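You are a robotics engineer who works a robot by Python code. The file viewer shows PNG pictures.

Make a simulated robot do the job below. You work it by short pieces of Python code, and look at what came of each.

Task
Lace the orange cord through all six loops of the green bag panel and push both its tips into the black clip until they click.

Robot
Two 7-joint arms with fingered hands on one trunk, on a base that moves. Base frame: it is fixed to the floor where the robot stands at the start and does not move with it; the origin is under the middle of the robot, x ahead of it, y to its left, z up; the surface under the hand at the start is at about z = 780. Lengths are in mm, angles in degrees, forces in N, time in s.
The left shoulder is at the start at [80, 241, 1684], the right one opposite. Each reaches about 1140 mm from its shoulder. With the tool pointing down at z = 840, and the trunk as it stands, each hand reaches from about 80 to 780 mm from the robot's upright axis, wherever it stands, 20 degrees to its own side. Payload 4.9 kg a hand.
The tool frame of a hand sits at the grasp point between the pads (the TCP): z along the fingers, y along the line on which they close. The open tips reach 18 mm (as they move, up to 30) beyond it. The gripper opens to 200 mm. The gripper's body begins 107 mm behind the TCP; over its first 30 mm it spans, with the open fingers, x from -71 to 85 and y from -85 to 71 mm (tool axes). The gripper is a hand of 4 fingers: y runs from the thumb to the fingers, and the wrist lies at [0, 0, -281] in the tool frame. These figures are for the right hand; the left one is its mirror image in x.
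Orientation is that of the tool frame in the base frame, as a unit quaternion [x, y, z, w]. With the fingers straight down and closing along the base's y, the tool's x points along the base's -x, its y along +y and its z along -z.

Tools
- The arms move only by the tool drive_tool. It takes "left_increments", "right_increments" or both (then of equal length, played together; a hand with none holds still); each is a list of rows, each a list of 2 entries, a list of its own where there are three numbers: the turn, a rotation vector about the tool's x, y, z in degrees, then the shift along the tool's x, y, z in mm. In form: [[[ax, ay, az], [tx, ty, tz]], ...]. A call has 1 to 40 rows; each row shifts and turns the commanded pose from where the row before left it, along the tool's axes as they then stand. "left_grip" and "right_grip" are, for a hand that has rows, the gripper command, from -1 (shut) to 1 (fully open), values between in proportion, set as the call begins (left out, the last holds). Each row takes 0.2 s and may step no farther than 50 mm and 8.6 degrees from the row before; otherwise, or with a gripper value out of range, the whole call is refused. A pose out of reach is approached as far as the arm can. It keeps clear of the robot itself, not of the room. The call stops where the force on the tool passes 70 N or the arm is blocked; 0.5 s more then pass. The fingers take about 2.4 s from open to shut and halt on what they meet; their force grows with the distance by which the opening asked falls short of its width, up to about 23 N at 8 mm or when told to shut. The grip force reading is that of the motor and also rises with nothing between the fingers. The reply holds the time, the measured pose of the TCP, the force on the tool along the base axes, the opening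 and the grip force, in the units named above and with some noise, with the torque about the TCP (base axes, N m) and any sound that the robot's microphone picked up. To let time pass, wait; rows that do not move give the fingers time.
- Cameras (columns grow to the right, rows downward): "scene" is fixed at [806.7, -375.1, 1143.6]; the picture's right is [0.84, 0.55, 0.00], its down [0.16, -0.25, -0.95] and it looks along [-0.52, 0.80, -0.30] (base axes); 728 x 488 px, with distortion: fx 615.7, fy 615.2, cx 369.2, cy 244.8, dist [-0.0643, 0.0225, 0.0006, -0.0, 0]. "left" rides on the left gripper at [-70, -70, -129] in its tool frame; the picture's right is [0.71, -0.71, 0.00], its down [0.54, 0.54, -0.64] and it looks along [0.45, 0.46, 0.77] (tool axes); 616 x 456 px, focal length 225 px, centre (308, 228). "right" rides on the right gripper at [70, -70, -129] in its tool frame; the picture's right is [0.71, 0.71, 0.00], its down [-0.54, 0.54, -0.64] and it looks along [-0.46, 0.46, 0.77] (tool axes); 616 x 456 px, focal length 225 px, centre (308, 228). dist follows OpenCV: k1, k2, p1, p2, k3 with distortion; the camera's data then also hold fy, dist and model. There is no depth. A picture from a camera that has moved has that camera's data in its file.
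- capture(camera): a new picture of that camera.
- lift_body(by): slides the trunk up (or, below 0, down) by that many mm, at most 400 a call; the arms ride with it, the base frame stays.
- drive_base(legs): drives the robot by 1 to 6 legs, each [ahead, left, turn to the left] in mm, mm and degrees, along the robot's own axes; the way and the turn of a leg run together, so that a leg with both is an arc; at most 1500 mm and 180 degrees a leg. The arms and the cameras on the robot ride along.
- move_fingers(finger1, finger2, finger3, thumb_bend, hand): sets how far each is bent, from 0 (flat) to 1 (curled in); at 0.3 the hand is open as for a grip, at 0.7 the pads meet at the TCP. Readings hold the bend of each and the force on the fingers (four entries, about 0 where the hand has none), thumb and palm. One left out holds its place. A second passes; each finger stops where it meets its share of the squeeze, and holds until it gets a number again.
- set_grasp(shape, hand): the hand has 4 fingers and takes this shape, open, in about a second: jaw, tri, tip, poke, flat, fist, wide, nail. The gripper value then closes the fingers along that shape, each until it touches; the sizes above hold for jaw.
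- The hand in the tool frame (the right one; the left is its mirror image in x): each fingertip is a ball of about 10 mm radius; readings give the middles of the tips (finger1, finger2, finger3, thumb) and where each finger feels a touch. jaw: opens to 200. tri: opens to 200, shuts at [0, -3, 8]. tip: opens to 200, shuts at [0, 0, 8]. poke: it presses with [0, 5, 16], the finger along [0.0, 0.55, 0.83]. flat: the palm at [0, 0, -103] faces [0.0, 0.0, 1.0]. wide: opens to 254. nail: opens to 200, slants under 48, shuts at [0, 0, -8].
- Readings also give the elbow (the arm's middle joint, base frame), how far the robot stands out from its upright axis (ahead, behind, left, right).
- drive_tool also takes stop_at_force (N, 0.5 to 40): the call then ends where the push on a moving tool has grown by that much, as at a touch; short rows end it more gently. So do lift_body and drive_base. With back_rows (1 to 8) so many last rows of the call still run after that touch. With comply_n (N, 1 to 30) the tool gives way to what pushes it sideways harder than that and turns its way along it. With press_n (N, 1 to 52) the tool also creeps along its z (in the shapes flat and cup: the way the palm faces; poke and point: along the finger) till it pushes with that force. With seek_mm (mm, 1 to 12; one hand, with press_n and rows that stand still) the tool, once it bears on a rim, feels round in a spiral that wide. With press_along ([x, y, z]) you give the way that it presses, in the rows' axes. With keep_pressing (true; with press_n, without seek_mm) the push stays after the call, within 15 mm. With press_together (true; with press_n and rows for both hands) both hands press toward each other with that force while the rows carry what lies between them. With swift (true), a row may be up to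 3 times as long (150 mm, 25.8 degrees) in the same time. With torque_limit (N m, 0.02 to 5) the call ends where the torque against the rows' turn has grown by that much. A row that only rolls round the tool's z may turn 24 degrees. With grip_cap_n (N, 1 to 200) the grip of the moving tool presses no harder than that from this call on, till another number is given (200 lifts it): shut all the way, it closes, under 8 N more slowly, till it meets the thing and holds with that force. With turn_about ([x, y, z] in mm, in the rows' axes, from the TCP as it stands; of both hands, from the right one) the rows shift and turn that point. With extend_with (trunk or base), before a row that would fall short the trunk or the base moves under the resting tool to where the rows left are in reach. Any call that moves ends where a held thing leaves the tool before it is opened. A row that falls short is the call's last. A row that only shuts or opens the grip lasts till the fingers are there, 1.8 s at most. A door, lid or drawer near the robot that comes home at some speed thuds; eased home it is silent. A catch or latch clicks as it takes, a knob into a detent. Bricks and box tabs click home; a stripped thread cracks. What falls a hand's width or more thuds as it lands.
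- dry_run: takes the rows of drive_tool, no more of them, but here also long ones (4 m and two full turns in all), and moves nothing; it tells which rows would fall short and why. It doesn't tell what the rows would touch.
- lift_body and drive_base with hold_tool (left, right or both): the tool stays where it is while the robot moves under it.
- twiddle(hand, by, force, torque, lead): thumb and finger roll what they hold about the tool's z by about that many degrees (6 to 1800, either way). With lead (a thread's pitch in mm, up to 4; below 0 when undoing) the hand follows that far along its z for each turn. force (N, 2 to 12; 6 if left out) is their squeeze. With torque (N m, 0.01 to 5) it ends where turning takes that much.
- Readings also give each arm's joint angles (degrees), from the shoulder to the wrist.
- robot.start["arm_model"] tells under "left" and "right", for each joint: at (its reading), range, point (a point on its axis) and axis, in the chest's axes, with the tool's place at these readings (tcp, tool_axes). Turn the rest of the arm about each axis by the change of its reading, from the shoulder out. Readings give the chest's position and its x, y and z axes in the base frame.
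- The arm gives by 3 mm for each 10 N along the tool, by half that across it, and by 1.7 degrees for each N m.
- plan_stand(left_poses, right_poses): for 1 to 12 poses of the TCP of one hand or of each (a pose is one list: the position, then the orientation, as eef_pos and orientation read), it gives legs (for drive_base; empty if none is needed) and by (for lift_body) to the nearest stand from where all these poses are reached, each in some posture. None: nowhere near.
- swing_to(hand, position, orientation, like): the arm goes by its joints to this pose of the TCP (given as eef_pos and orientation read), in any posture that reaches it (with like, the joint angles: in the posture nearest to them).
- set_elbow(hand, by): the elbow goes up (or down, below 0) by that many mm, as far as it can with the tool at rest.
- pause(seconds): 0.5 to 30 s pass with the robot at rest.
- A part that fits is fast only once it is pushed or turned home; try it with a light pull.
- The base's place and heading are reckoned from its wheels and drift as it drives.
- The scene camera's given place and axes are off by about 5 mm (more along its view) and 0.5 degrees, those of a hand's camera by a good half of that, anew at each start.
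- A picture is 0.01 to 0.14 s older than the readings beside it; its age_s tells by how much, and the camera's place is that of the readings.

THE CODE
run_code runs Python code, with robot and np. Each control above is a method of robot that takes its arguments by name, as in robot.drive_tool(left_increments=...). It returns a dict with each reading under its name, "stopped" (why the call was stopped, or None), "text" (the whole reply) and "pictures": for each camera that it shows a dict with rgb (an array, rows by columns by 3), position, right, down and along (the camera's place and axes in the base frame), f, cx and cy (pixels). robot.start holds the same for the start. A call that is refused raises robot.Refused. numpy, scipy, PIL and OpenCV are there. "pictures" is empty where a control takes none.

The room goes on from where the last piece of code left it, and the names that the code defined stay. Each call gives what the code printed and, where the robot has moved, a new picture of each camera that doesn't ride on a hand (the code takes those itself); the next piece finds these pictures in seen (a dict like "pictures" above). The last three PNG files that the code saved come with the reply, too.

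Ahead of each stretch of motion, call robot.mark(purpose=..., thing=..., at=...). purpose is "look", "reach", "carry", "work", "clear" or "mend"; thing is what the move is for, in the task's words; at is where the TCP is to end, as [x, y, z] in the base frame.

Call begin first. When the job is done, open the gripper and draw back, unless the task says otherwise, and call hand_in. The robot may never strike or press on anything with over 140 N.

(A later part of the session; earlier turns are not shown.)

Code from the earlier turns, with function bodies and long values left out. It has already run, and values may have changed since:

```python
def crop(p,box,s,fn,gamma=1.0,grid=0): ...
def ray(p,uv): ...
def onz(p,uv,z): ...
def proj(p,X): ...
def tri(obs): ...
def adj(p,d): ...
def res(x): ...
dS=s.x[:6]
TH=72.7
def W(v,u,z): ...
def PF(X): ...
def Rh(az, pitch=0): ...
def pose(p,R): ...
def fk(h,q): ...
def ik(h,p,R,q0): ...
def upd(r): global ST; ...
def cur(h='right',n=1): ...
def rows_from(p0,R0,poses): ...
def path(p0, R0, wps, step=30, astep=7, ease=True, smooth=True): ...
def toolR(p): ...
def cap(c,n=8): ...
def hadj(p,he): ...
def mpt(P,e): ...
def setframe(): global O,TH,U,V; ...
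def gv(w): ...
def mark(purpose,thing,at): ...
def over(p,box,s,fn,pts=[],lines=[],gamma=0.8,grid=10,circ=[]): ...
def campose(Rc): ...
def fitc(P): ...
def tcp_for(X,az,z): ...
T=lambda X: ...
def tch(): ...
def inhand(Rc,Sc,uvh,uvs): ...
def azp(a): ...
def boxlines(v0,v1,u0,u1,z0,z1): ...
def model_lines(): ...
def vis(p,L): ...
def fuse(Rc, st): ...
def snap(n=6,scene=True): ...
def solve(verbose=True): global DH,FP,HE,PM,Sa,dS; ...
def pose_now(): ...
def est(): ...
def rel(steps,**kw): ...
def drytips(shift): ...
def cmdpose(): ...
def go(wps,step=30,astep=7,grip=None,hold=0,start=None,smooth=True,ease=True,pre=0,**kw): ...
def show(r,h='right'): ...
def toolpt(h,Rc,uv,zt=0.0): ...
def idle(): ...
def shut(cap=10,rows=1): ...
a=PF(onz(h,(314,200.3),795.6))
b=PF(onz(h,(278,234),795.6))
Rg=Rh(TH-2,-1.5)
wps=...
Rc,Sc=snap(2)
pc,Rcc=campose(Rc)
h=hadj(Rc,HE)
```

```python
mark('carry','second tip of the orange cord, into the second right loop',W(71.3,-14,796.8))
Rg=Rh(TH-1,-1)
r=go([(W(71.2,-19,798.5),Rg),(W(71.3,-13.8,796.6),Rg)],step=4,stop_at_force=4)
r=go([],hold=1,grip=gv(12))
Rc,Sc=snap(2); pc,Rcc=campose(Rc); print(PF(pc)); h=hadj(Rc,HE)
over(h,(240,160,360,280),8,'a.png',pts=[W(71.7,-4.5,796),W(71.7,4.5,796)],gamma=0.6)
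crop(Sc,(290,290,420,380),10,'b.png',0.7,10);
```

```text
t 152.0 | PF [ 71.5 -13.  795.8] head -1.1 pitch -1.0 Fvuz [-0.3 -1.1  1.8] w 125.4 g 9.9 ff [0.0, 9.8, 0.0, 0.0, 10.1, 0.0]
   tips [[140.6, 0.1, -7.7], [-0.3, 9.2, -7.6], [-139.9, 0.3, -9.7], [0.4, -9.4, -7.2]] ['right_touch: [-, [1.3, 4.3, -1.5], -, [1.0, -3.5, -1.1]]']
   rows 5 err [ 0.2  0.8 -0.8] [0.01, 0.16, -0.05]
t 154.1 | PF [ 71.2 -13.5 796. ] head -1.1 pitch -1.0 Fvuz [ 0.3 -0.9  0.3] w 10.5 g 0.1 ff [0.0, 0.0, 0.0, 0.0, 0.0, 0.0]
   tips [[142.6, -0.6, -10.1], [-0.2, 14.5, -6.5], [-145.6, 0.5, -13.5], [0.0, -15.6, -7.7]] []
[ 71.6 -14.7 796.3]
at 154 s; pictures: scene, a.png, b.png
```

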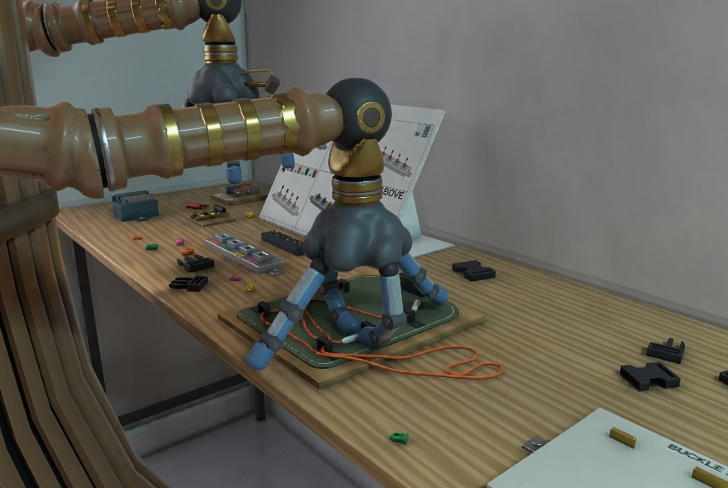

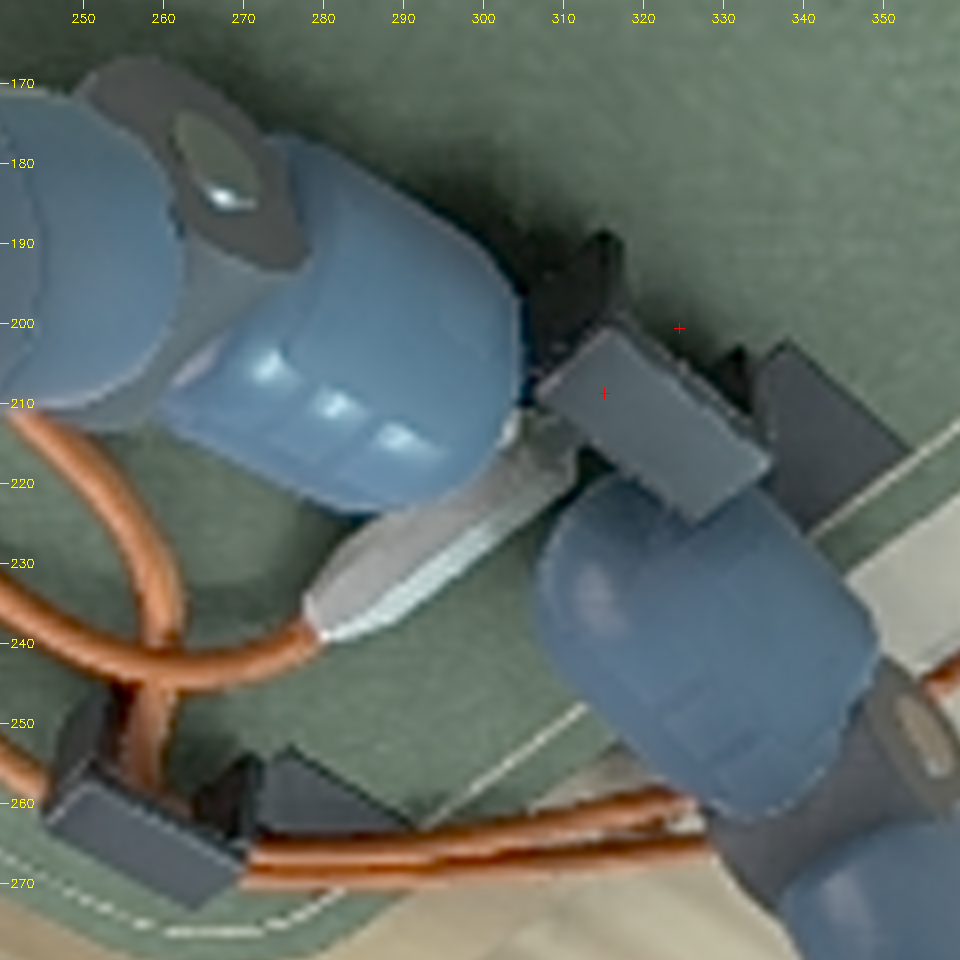

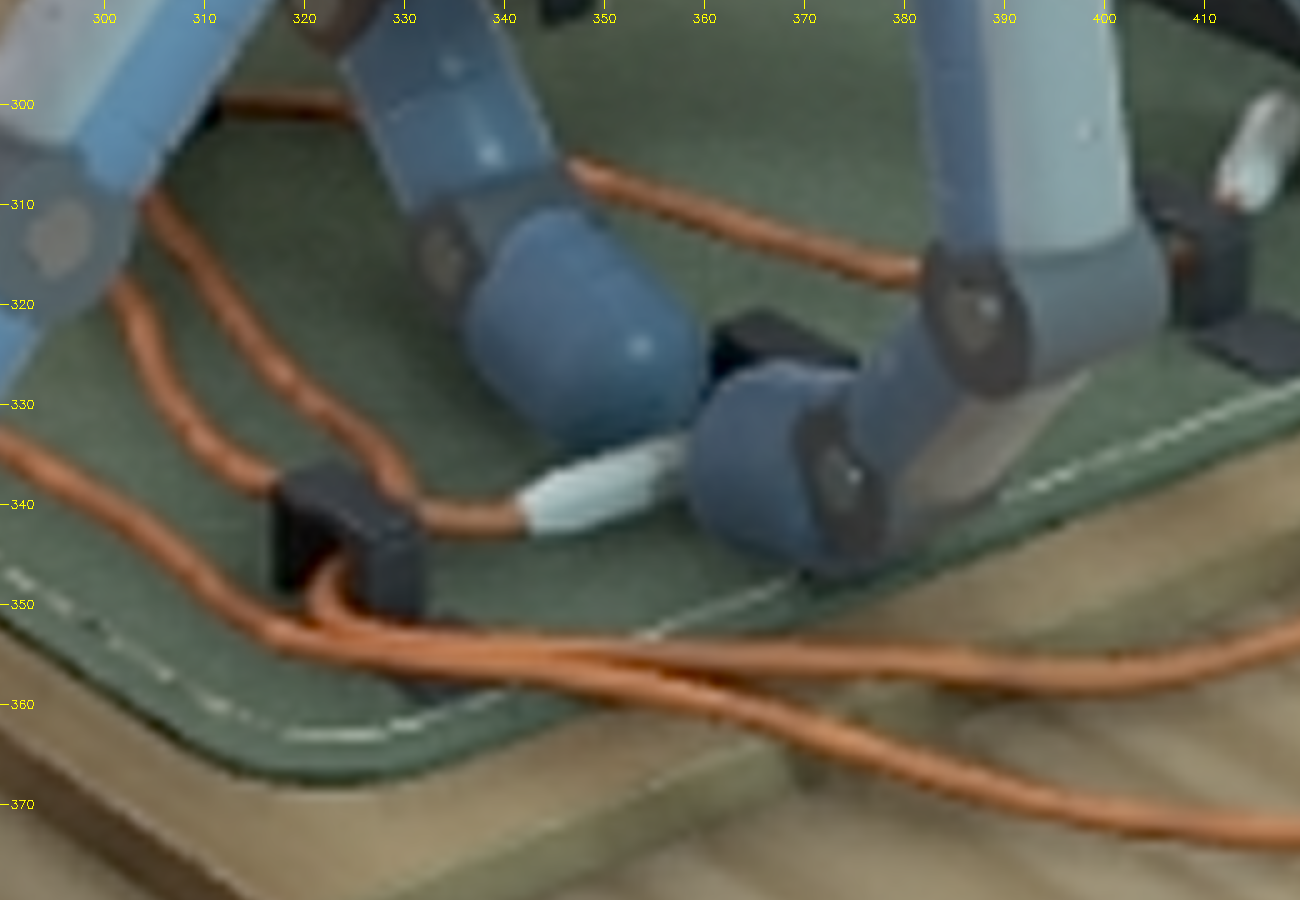

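```python
for q in [(279,238.3),(272,242),(262,243.5),(252,241),(258,255),(260.5,235),(258,228),(251,218),(242,211),(308.5,215)]: print(q,PF(onz(h,q,795 if q[1]!=238.3 else 795.6)))
Sx=adj(Sc,dS); print([PF(onz(Sx,q,794.5))[:2] for q in [(330,338),(326,333),(318,327),(311,319),(305,311)]])
```

```text
(279, 238.3) [ 71.1 -43.2 795.6]
(272, 242) [ 69.9 -50.4 795. ]
(262, 243.5) [ 65.1 -57.  795. ]
(252, 241) [ 57.8 -60.2 795. ]
(258, 255) [ 70.5 -69.7 795. ]
(260.5, 235) [ 59.  -50.6 795. ]
(258, 228) [ 53.5 -46.3 795. ]
(251, 218) [ 44.4 -42.2 795. ]
(242, 211) [ 36.3 -41.5 795. ]
(308.5, 215) [ 72.6 -12.  795. ]
[array([ 52.5, -47.2]), array([ 37.5, -42.5]), array([ 16.1, -40. ]), array([-10.7, -32.5]), array([-38.3, -23.6])]
at 154 s; pictures: none, as the robot has not moved
```

```python
mark('reach','second tip of the orange cord, at its rear',W(71.3,-34.5,795))
Rg=Rh(TH-2,-1)
r=go([(W(71.5,-25,796.8),Rg),(W(71.3,-34.5,795.2),Rg)],step=8)
shut(10,1)
mark('work','second tip of the orange cord, through the second right loop',W(71.3,-14,797.3))
r=go([(W(71.2,-32,797.3),Rg),(W(71.3,-14,797.3),Rg)],step=5,stop_at_force=4)
Rc,Sc=snap(1); pc,Rcc=campose(Rc); print(PF(pc)); h=hadj(Rc,HE)
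over(h,(250,160,370,280),8,'a.png',pts=[W(71.7,-4.5,796),W(71.7,4.5,796)],gamma=0.6);
```

```text
t 155.4 | PF [ 71.  -34.8 795.8] head -1.6 pitch -1.0 Fvuz [ 1.1 -0.8  0.4] w 10.5 g 0.0 ff [0.0, 0.0, 0.0, 0.0, 0.0, 0.1]
   tips [[144.2, 0.3, -12.8], [-0.2, 14.5, -6.5], [-145.6, 0.5, -13.5], [0.0, -15.6, -7.7]] []
   rows 4 err [-0.3 -0.3  0.6] [-0.01, 0.01, 0.37]
t 156.3 | PF [ 70.9 -35.1 795.6] head -1.6 pitch -0.8 Fvuz [ 0.1 -0.1  0.4] w 1.0 g 5.7 ff [0.0, 3.8, 0.1, 0.0, 3.9, 0.0]
   tips [[140.0, -0.5, -8.0], [0.9, 8.5, -7.9], [-142.6, -0.1, -11.1], [-0.8, -9.8, -8.2]]
t 157.2 | PF [ 70.8 -35.2 795.8] head -1.6 pitch -0.8 Fvuz [-0.3 -0.2  0.9] w 128.0 g 5.7 ff [0.0, 5.1, 0.0, 0.0, 6.0, 0.0]
   tips [[142.8, 0.3, -10.8], [0.9, 8.5, -7.9], [-142.6, -0.1, -11.1], [-0.8, -9.8, -8.2]] ['right_touch: [-, [1.5, 2.2, -2.3], -, [1.6, -3.4, -2.0]]']
t 158.9 | PF [ 72.  -13.9 797.6] head -2.0 pitch -0.8 Fvuz [-0.5 -0.5  0.3] w 128.0 g 6.1 ff [0.0, 5.1, 0.0, 0.0, 6.5, 0.0]
   tips [[142.8, 0.3, -10.8], [0.9, 8.5, -7.9], [-142.6, -0.1, -11.1], [-0.8, -9.8, -8.2]] ['right_touch: [-, [1.6, 2.9, -2.5], -, [2.1, -4.5, -2.2]]']
   rows 6 err [0.7 0.1 0.3] [-0.17, 0.04, -0.04]
[ 72.8 -14.  797.8]
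at 159 s; pictures: scene, a.png
```

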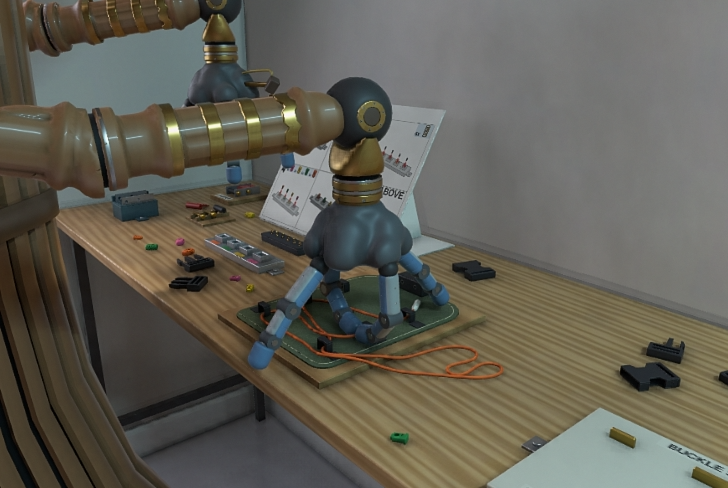

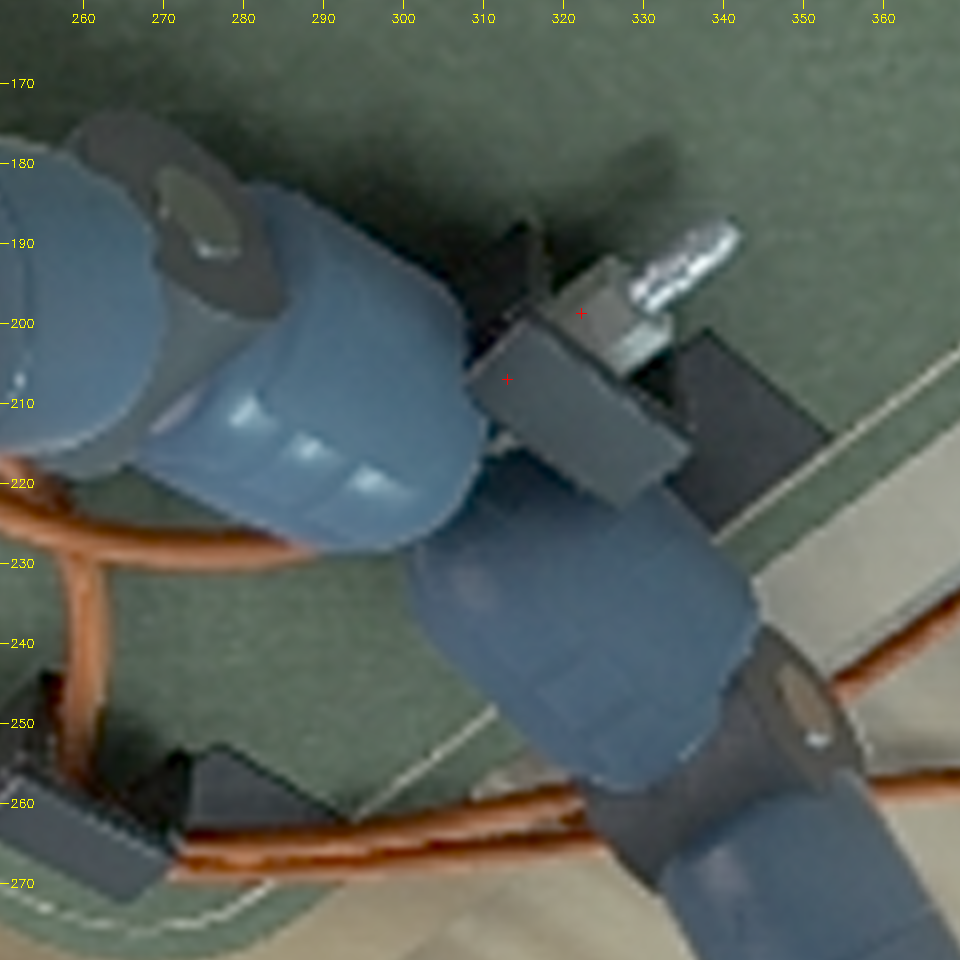

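```python
mark('reach','orange cord, just behind its second tip',W(70,-28.5,796.3))
Rg=Rh(TH-3,-0.5)
r=go([(W(70,-28.3,796.3),Rg)],step=7,grip=gv(13),pre=3)
Rc,Sc=snap(1); pc,Rcc=campose(Rc); print(PF(pc)); h=hadj(Rc,HE)
over(h,(250,160,370,280),8,'a.png',pts=[W(71.7,-4.5,796),W(71.7,4.5,796),np.r_[pc[:2],795]],gamma=0.6);
```

```text
t 161.4 | PF [ 70.1 -27.8 797.2] head -3.2 pitch -0.4 Fvuz [-0.3 -0.1 -0.7] w 12.8 g 0.1 ff [0.0, 0.0, 0.1, 0.0, 0.0, 0.0]
   tips [[145.9, 0.3, -12.3], [0.5, 15.9, -8.2], [-146.0, 0.5, -13.0], [-0.1, -16.1, -7.4]] []
   rows 7 err [0.1 0.5 0.9] [0.07, 0.41, -0.18]
[ 70.  -27.9 797.3]
at 161 s; pictures: scene, a.png
```

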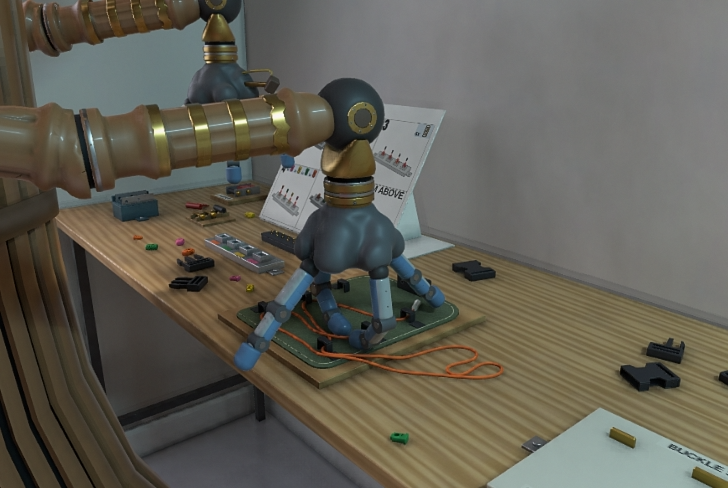

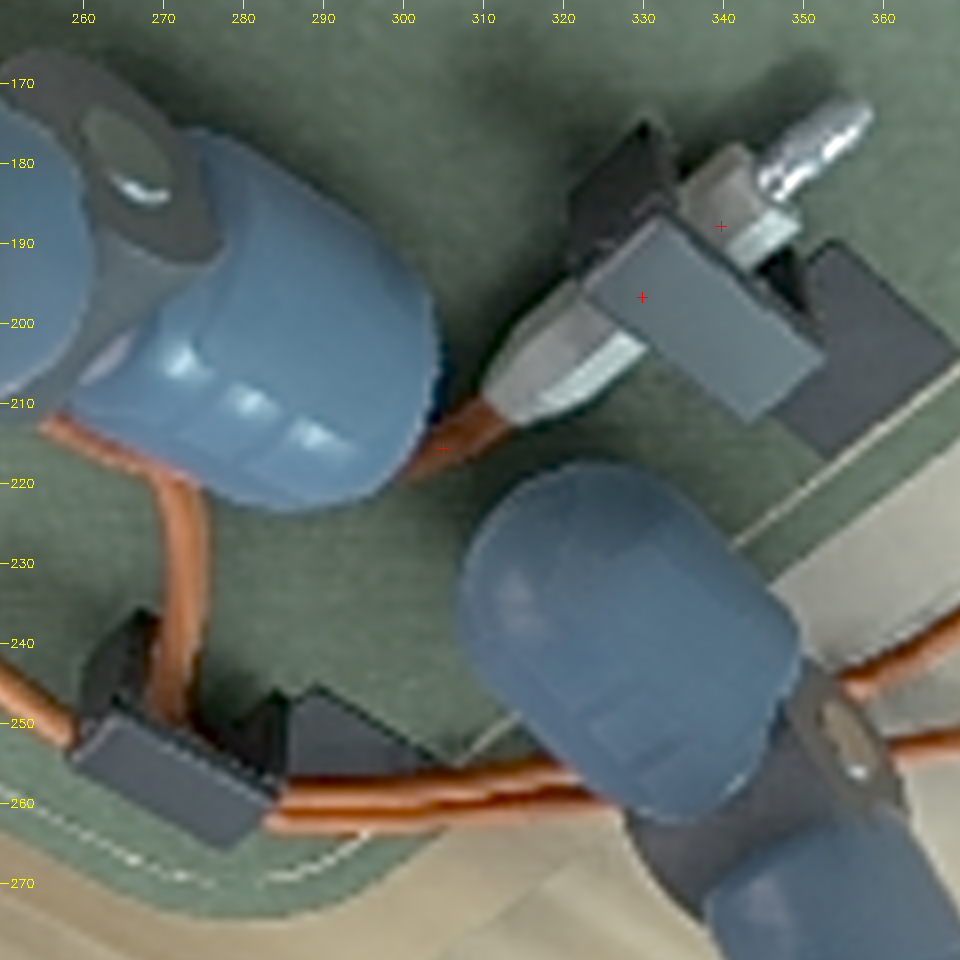

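```python
r=upd(robot.drive_tool(right_increments=[[[0,0,0],[0,0,0.8]],[[0,0,0],[0,0,0]],[[0,0,0],[0,0,0]]],right_grip=-1,grip_cap_n=10)); idle(); show(r)
mark('work','second tip of the orange cord, through the second right loop',W(71.3,-14,798))
r=go([(W(70.3,-27,798.2),Rg),(W(71.2,-13.8,798),Rh(TH-1,-0.5))],step=4,astep=2,stop_at_force=4)
Rc,Sc=snap(1); pc,Rcc=campose(Rc); print(PF(pc)); h=hadj(Rc,HE)
over(h,(260,150,380,270),8,'a.png',pts=[W(71.7,-4.5,796),W(71.7,4.5,796)],gamma=0.6);
```

```text
t 164.2 | PF [ 70.  -28.  797.6] head -3.1 pitch -0.4 Fvuz [1.1 0.7 3.2] w 124.0 g 1.5 ff [0.1, 3.4, 0.0, 0.0, 0.0, 0.1]
   tips [[137.9, 0.6, -9.0], [-0.3, 5.2, -5.0], [-135.9, 0.4, -7.1], [0.0, -8.2, -6.0]] ['right_touch: [-, [-1.7, 0.6, 4.3], -, -]']
t 162.9 | PF [ 70.3 -28.2 797.7] head -3.1 pitch -0.4 Fvuz [ 1.3 -0.1  3.4] w 0.0 g 9.7 ff [0.1, 3.5, 0.0, 0.0, 0.1, 0.0]
t 165.8 | PF [ 70.5 -14.4 798. ] head -1.0 pitch -0.8 Fvuz [ 0.1 -0.3 -0.9] w 125.5 g 0.6 ff [0.0, 0.0, 0.0, 0.0, 0.8, 0.0]
   tips [[140.6, 0.9, -9.4], [-0.3, 5.2, -5.0], [-139.9, 0.1, -9.2], [0.0, -8.2, -6.0]] ['right_touch: [-, -, -, [5.4, -6.1, -6.3]]']
   rows 6 err [-0.7 -0.6  0. ] [0.21, -0.2, 0.04]
[ 71.5 -14.5 798.1]
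at 166 s; pictures: scene, a.png
```

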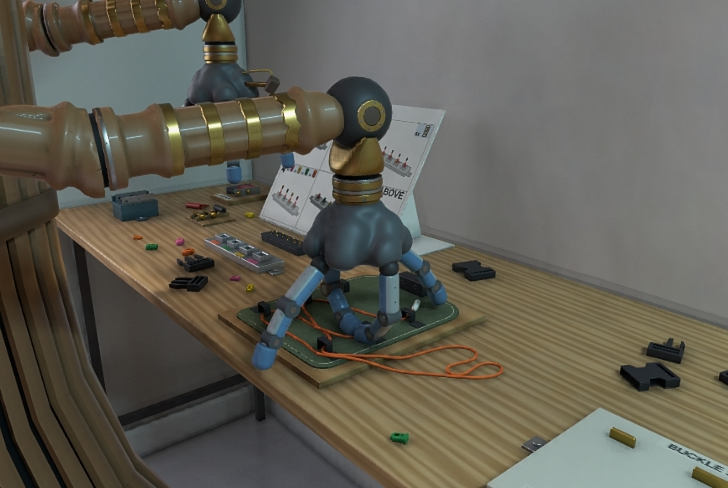

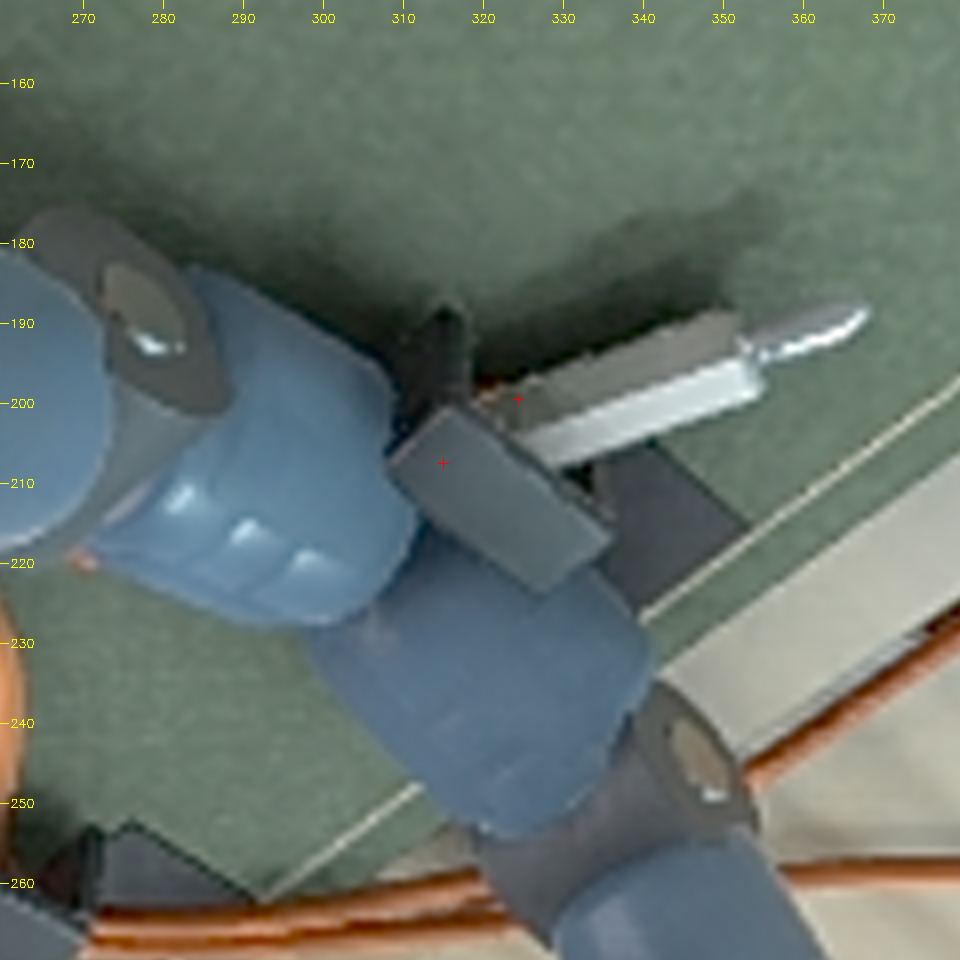

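```python
mark('reach','second tip of the orange cord, beyond the second right loop',W(73,14.5,795))
Rg=Rh(TH-4,0)
r=go([(W(71.2,-15,810),Rh(TH-1)),(W(71.7,-1,814),Rh(TH-2)),(W(73,13,811),Rg),(W(73.5,15.5,803),Rg)],step=9,grip=gv(15),pre=3)
Rc,Sc=snap(2); pc,Rcc=campose(Rc); print(PF(pc)); h=hadj(Rc,HE)
over(h,(250,160,370,280),8,'a.png',pts=[W(71.7,-4.5,796),W(71.7,4.5,796),np.r_[pc[:2],796]],gamma=0.6);
```

```text
t 169.1 | PF [ 73.9  16.3 802.6] head -4.0 pitch -0.2 Fvuz [ 0.3  0.3 -0.2] w 16.0 g 0.0 ff [0.0, 0.0, 0.0, 0.0, 0.0, 0.1]
   tips [[146.0, 0.2, -13.9], [0.7, 18.1, -8.1], [-145.5, -0.1, -12.9], [0.3, -16.1, -8.1]] []
   rows 10 err [ 0.4  0.8 -0.4] [0.25, 0.03, -0.01]
[ 74.6  15.4 801.9]
at 169 s; pictures: scene, a.png
```

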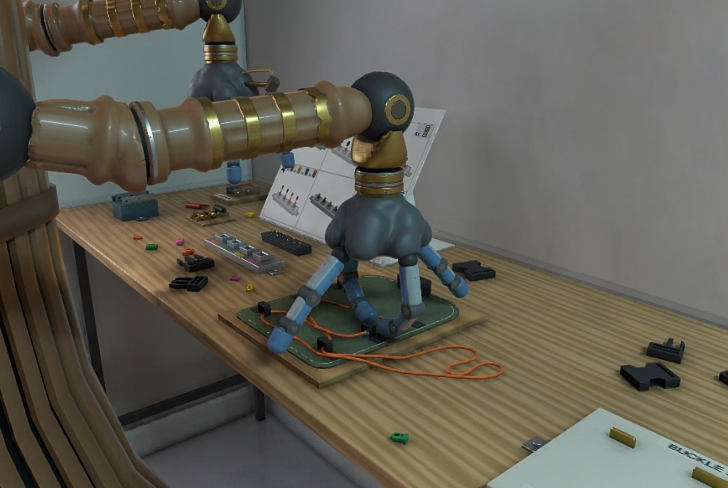

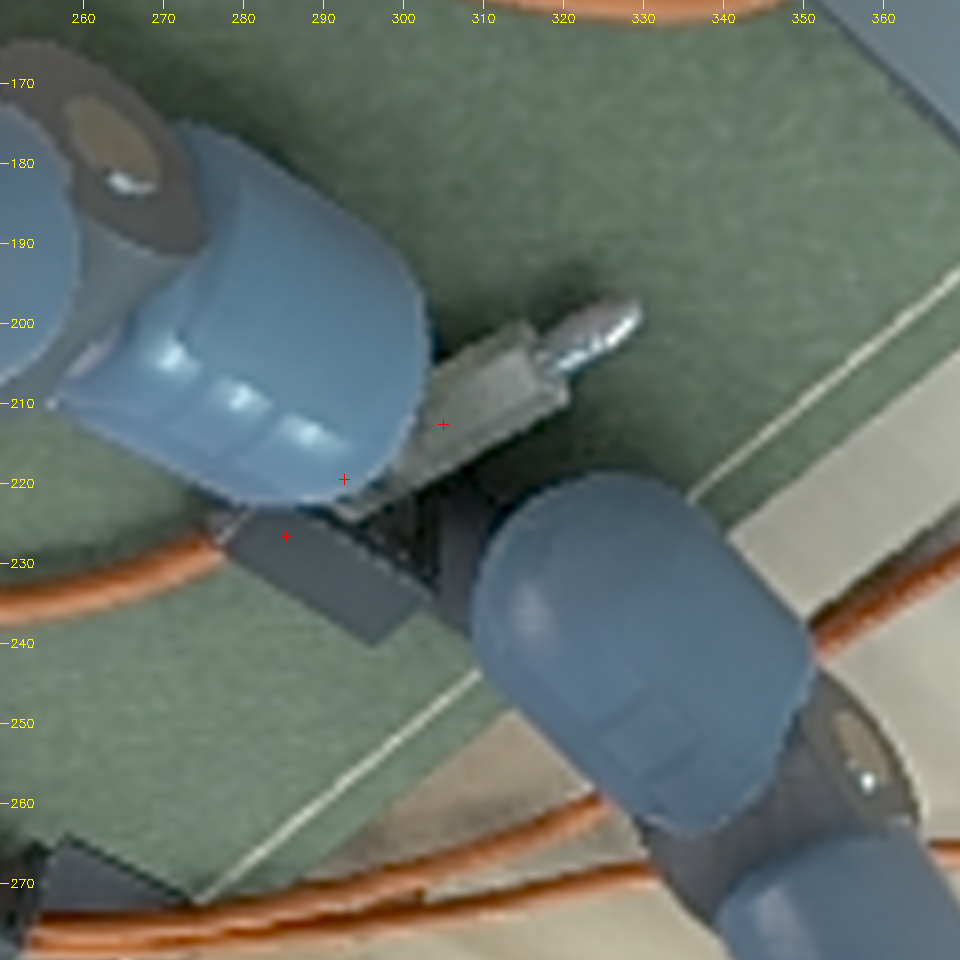

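```python
a=PF(onz(h,(329.5,198.5),795.6)); b=PF(onz(h,(318,204.8),795.6)); print(a,b)
r=go([(W(73.6,15,795.2),Rh(TH-8,0))],step=4)
shut(16,3)
Rc,Sc=snap(1); pc,Rcc=campose(Rc); print(PF(pc)); h=hadj(Rc,HE)
over(h,(250,160,370,280),7,'a.png',gamma=0.6);
```

```text
[ 80.   35.6 795.6] [ 77.4  26.5 795.6]
t 170.0 | PF [ 74.4  14.9 796.3] head -8.4 pitch -0.0 Fvuz [-0.6  0.5 -0.3] w 15.7 g 0.0 ff [0.1, 0.0, 0.0, 0.1, 0.0, 0.0]
   tips [[146.0, 0.2, -13.9], [0.7, 18.1, -8.1], [-145.5, -0.1, -12.9], [0.3, -16.1, -8.1]] []
   rows 3 err [ 0.8 -0.1  1.1] [-0.04, -0.16, -0.39]
t 171.5 | PF [ 74.5  15.2 796.3] head -8.2 pitch -0.1 Fvuz [0.3 0.2 0.8] w 0.2 g 8.5 ff [0.9, 5.6, 0.0, 0.1, 5.2, 0.0]
   tips [[135.9, -0.1, -5.4], [0.4, 9.9, -8.1], [-134.7, 0.0, -4.1], [-0.8, -10.4, -8.2]]
t 172.4 | PF [ 74.3  14.9 796.2] head -8.2 pitch 0.1 Fvuz [0.3 0.8 0.6] w 125.1 g 7.4 ff [0.1, 8.0, 0.0, 0.0, 7.5, 0.0]
   tips [[140.0, 0.2, -8.3], [0.4, 9.9, -8.1], [-139.5, 0.2, -8.5], [-0.8, -10.4, -8.2]] ['right_touch: [-, [-0.4, 3.4, -2.3], -, [0.1, -2.7, -2.7]]']
[ 75.1  14.5 796.1]
at 172 s; pictures: scene, a.png
```

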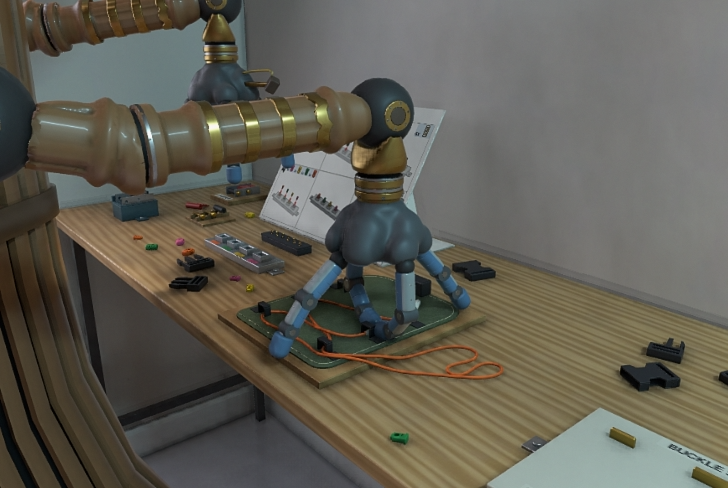

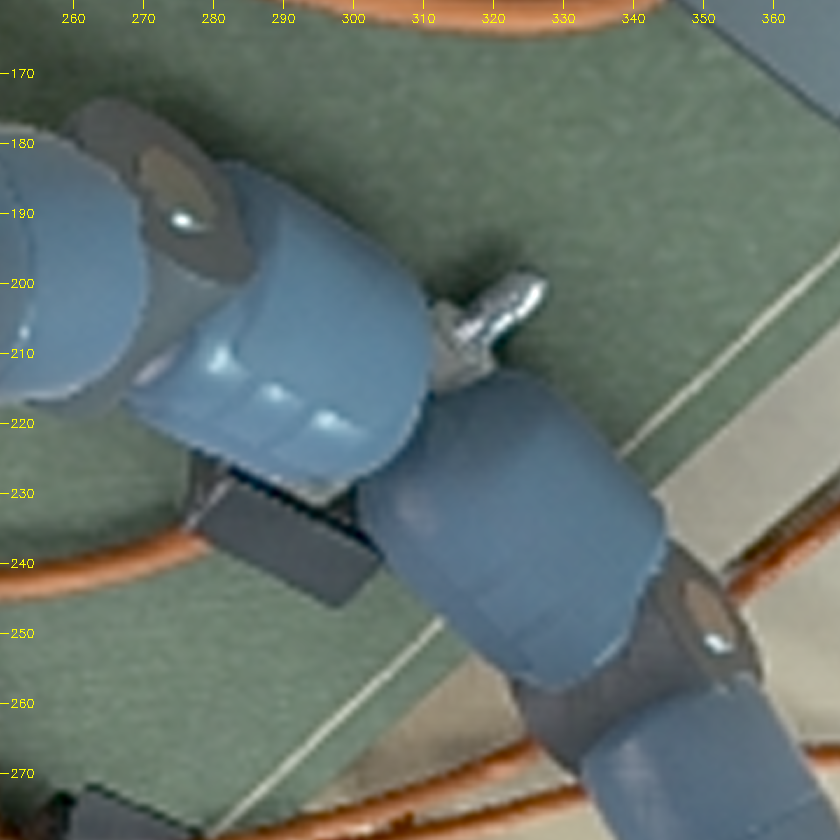

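```python
Rg=Rh(TH+3,2.5)
wps=[(W(75.5,25,798.5),Rh(TH-7,0.5)),(W(74,35,805),Rh(TH-2,0.5)),(W(64,43,820),Rh(TH+9)),(W(40,46,828),Rh(TH+22)),(W(-20,45,828),Rh(TH+40)),(W(-70,43,826),Rh(TH+40)),(W(-112,41,824),Rh(TH+27,1)),(W(-90,38,820),Rh(TH+11,2)),(W(-70.8,39,806),Rg)]
mark('carry','second tip of the orange cord, across to the third left loop',wps[-1][0])
r=go(wps,step=12,astep=5)
Rc,Sc=snap(2); pc,Rcc=campose(Rc); print(PF(pc)); h=hadj(Rc,HE)
over(h,(240,130,390,280),7,'a.png',pts=[W(-71.7,65.2,798.5),W(-71.7,74.2,798.5)],lines=vis(h,model_lines()),gamma=0.6)
crop(Sc,(220,250,560,420),4.5,'b.png',0.7,20);
```

```text
t 178.0 | PF [-70.6  38.  805.6] head 3.3 pitch 2.3 Fvuz [-0.6 -0.3  1. ] w 124.4 g 7.3 ff [0.0, 6.2, 0.0, 0.0, 6.2, 0.0]
   tips [[139.3, 0.3, -7.6], [-0.2, 8.4, -7.8], [-140.3, 0.5, -10.5], [-0.4, -9.4, -7.9]] ['right_touch: [-, [-0.2, 2.2, -3.3], -, [0.4, -2.3, -2.8]]']
   rows 26 err [ 0.2 -1.  -0.4] [0.23, 0.15, 0.28]
[-70.3  37.3 806.1]
at 178 s; pictures: scene, a.png, b.png
```

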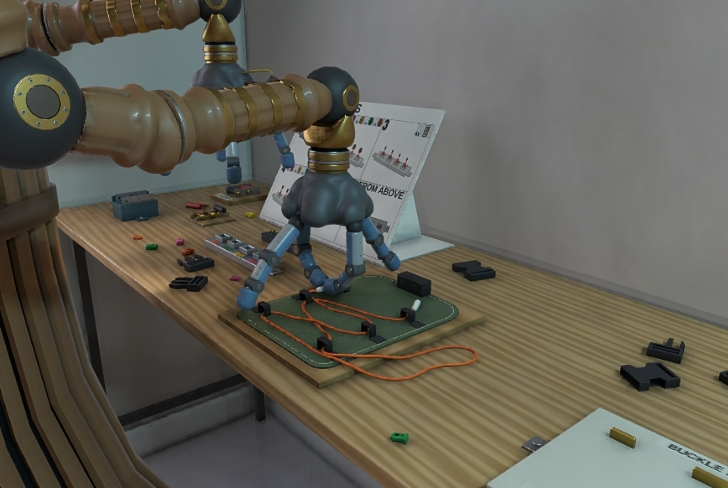

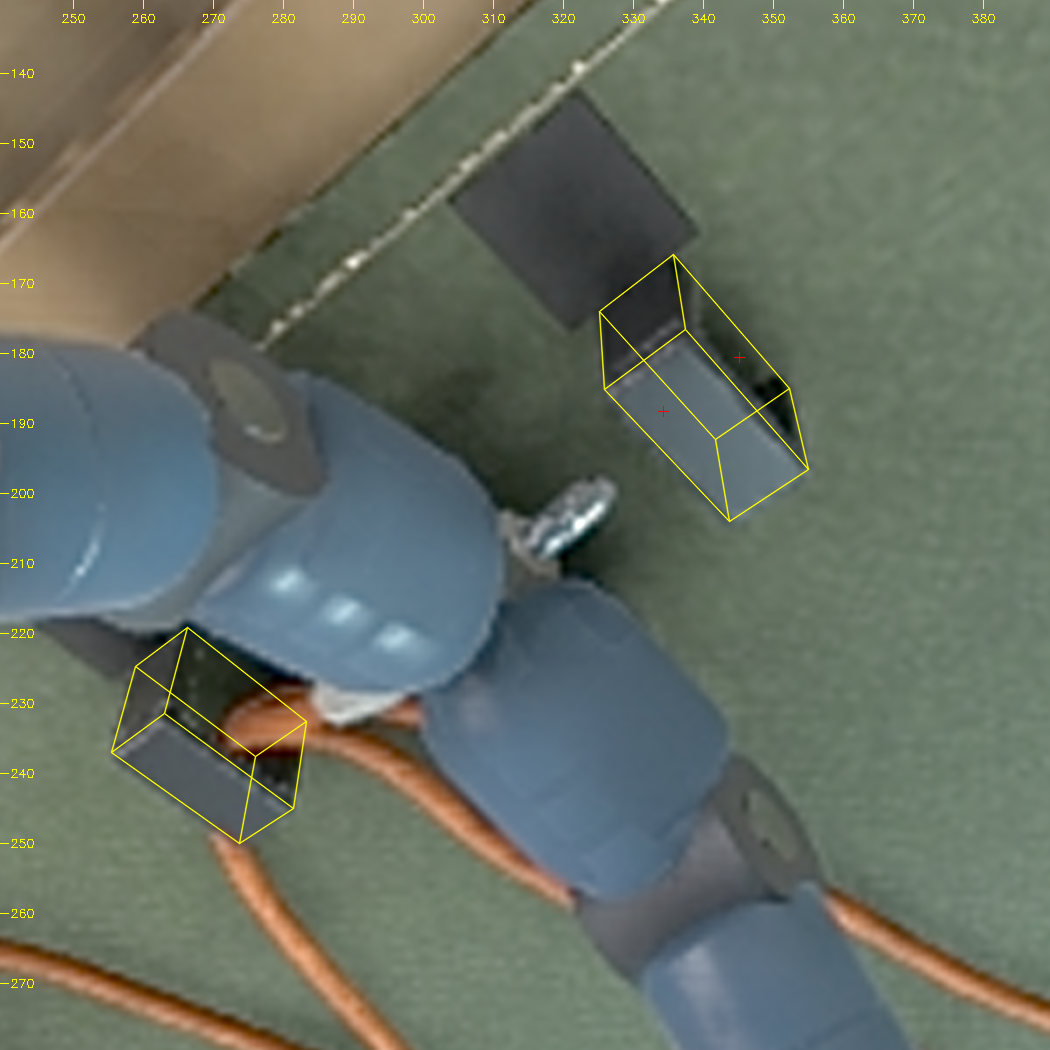

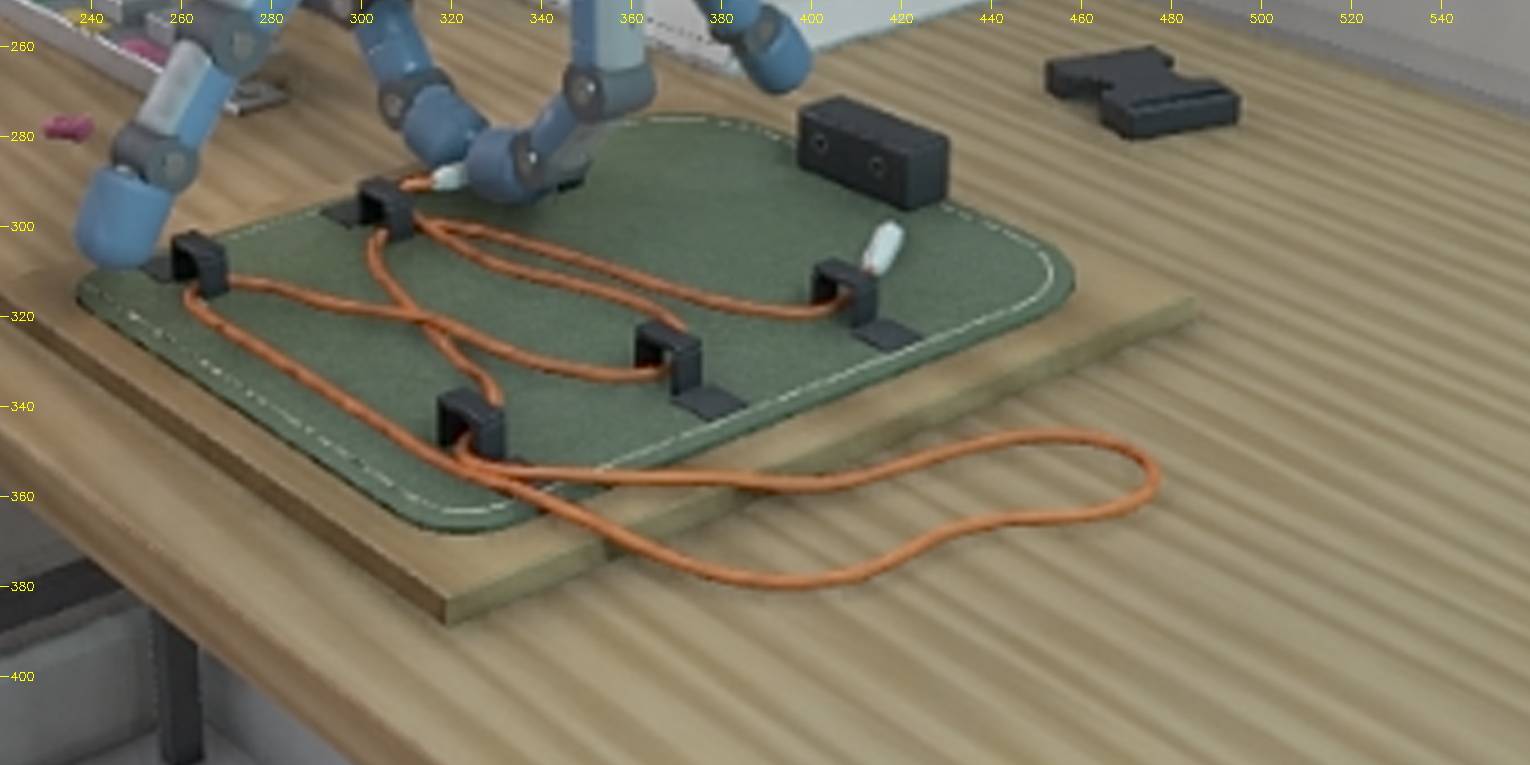

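```python
mark('carry','second tip of the orange cord, into the third left loop',W(-71,55.3,797.3))
r=go([(W(-70.7,45,799),Rg),(W(-71,55.8,797.2),Rg)],step=5,stop_at_force=4)
r=go([],hold=1,grip=gv(12))
Rc,Sc=snap(2); pc,Rcc=campose(Rc); print(PF(pc)); h=hadj(Rc,HE)
over(h,(240,165,360,285),8,'a.png',pts=[W(-71.7,65.2,796),W(-71.7,74.2,796)],gamma=0.6)
crop(Sc,(280,255,400,335),10,'b.png',0.7,10);
```

```text
t 179.6 | PF [-72.2  55.1 797.2] head 3.1 pitch 2.5 Fvuz [ 1.  -1.5  0.1] w 124.2 g 7.2 ff [0.0, 7.1, 0.1, 0.1, 6.8, 0.0]
   tips [[139.3, 0.3, -7.6], [-1.6, 9.4, -8.1], [-140.3, 0.5, -10.5], [-0.4, -9.4, -7.9]] ['right_touch: [-, [-0.3, 2.0, -1.9], -, [0.2, -3.2, -2.6]]']
   rows 5 err [-1.2 -0.7  0. ] [0.05, 0.01, 0.12]
t 181.1 | PF [-72.   54.8 796.7] head 3.1 pitch 2.5 Fvuz [ 0.2 -0.1 -0.1] w 11.1 g 0.0 ff [0.0, 0.0, 0.0, 0.0, 0.0, 0.0]
   tips [[144.4, 0.2, -10.7], [0.0, 15.4, -8.0], [-144.2, -0.8, -11.8], [0.6, -15.2, -7.6]] []
[-70.4  54.6 797.3]
at 181 s; pictures: scene, a.png, b.png
```

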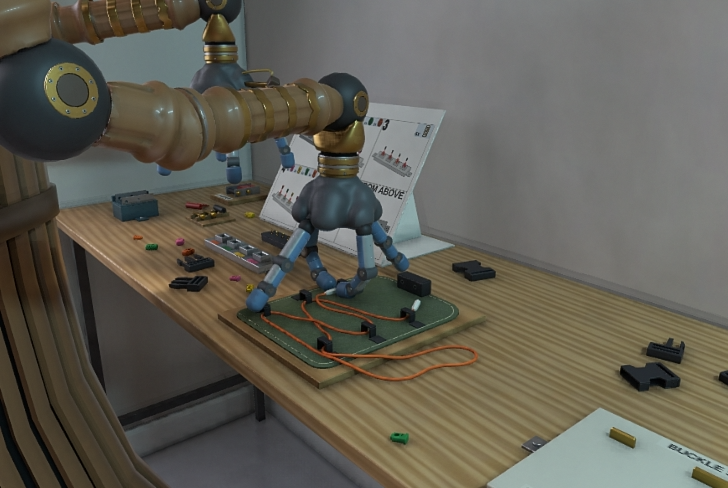

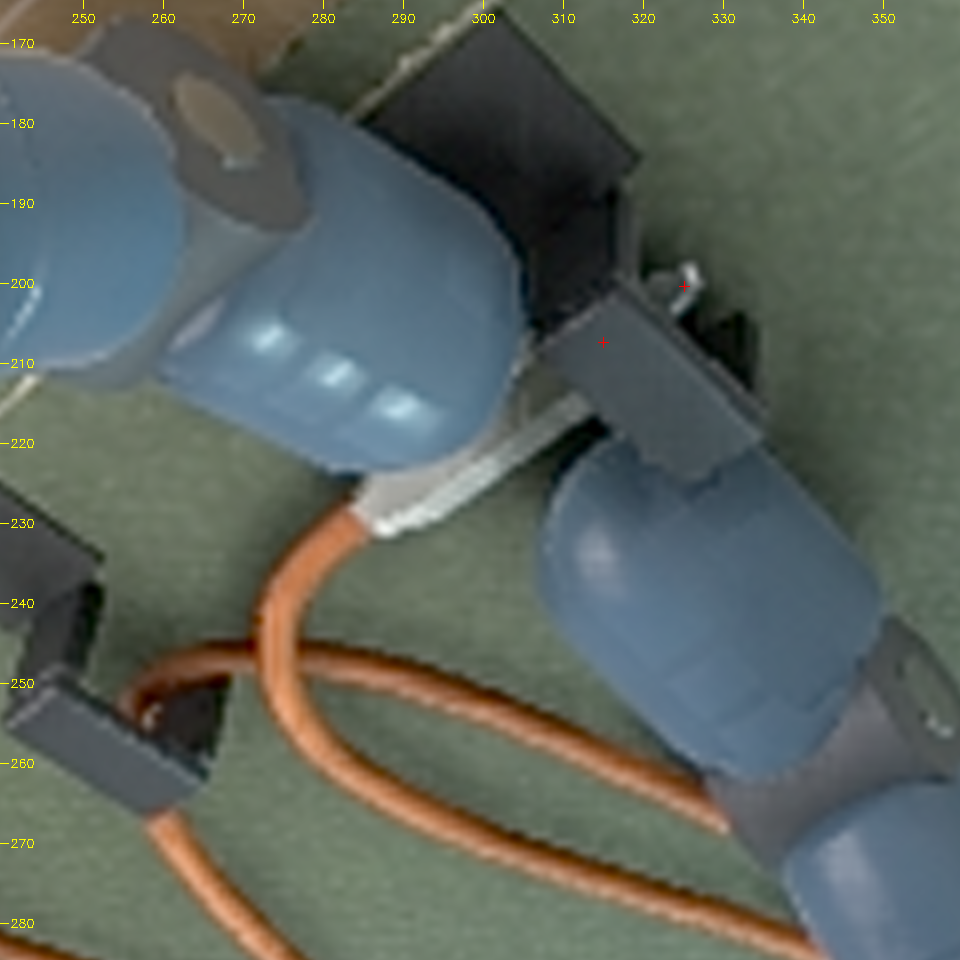

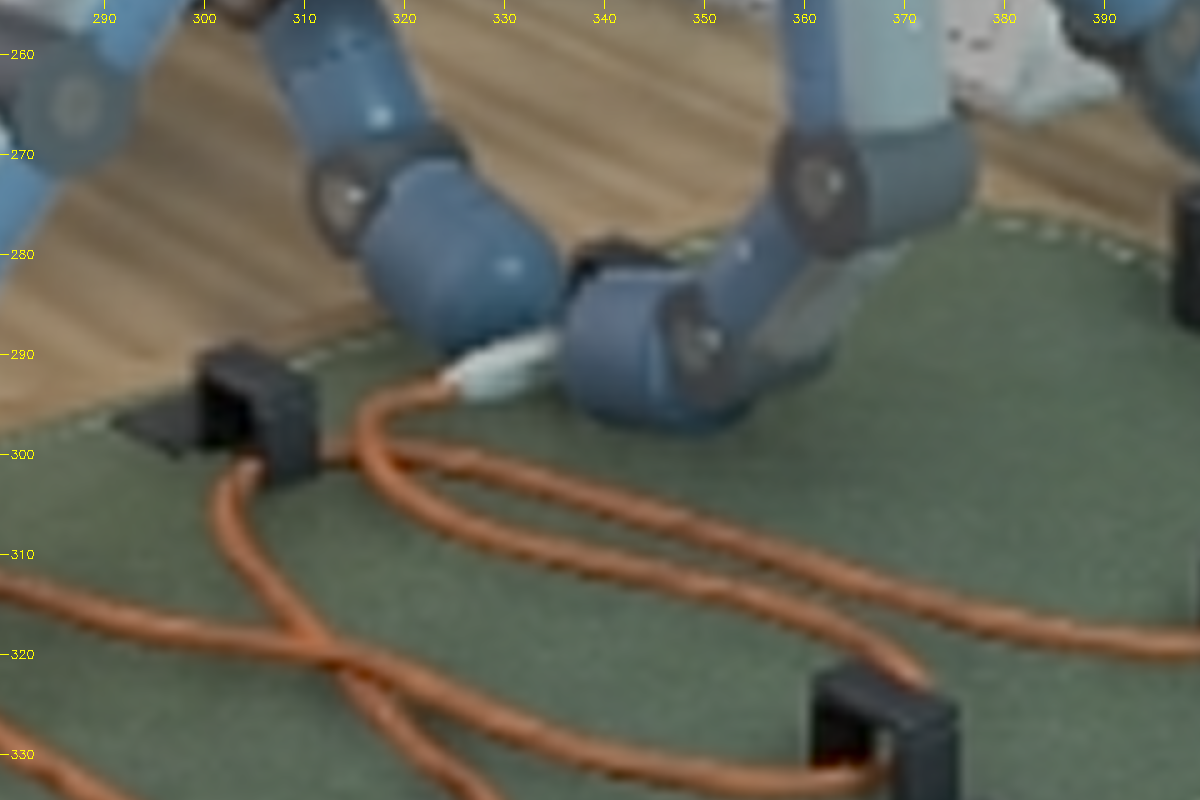

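```python
a=PF(onz(h,(285,229.5),795.6)); print(a,[PF(onz(h,q,795))[:2] for q in [(279,234),(275,246.5),(300,253),(330,266)]])
mark('reach','orange cord, just behind its second tip',W(a[0]+0.3,a[1]-6,796.3))
Rg=Rh(TH+1,0)
r=go([(W(a[0]-0.3,a[1]+8,797.8),Rh(TH+2,1)),(W(a[0]+0.2,a[1]-6,796.4),Rg)],step=10)
shut(10,1)
mark('work','second tip of the orange cord, through the third left loop',W(-71.5,55.5,798.3))
r=go([(W(a[0]-0.2,a[1]-5.5,799),Rg)],step=4)
Rc,Sc=snap(1); pc,Rcc=campose(Rc); print(PF(pc)); h=hadj(Rc,HE)
over(h,(260,150,380,270),8,'a.png',pts=[W(-71.7,65.2,796),W(-71.7,74.2,796)],gamma=0.6);
```

```text
[-70.6  34.3 795.6] [array([-70.1,  27. ]), array([-62.6,  14.2]), array([-43.5,  24.5]), array([-13.9,  33.1])]
t 182.4 | PF [-71.   27.9 796. ] head 0.7 pitch -0.1 Fvuz [0.9 0.1 0.1] w 11.1 g 0.1 ff [0.0, 0.1, 0.0, 0.0, 0.1, 0.0]
   tips [[145.7, 0.3, -13.7], [0.0, 15.4, -8.0], [-143.9, 0.5, -10.7], [-0.9, -16.1, -8.0]] []
   rows 4 err [-0.6 -0.4 -0.4] [0.05, -0.25, -0.33]
t 183.3 | PF [-71.2  27.6 795.7] head 0.8 pitch -0.0 Fvuz [-0.   0.1 -0.2] w 0.0 g 9.7 ff [0.1, 0.0, 0.0, 0.1, 0.1, 0.0]
   tips [[143.4, 0.4, -11.1], [-0.4, 8.1, -8.3], [-141.3, -0.4, -9.6], [0.1, -8.5, -9.1]]
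t 184.9 | PF [-71.2  27.6 795.7] head 0.8 pitch -0.0 Fvuz [ 0.1 -0.4  0.8] w 127.9 g 0.1 ff [0.1, 0.0, 0.1, 0.0, 0.1, 0.0]
   tips [[143.4, 0.4, -11.1], [-0.4, 8.5, -7.8], [-143.5, 0.6, -10.5], [-0.1, -8.1, -7.5]] []
t 186.6 | PF [-69.6  29.4 797.9] head 0.7 pitch -0.0 Fvuz [ 0.   0.  -0.7] w 128.0 g 0.1 ff [0.0, 0.1, 0.1, 0.0, 0.1, 0.1]
   tips [[143.0, 0.7, -12.1], [-0.4, 8.5, -7.8], [-144.1, 0.0, -13.1], [-0.1, -8.1, -7.5]] []
   rows 1 err [ 1.2  0.6 -1.1] [-0.02, -0.16, -0.33]
[-69.5  28.8 798.3]
at 187 s; pictures: scene, a.png
```

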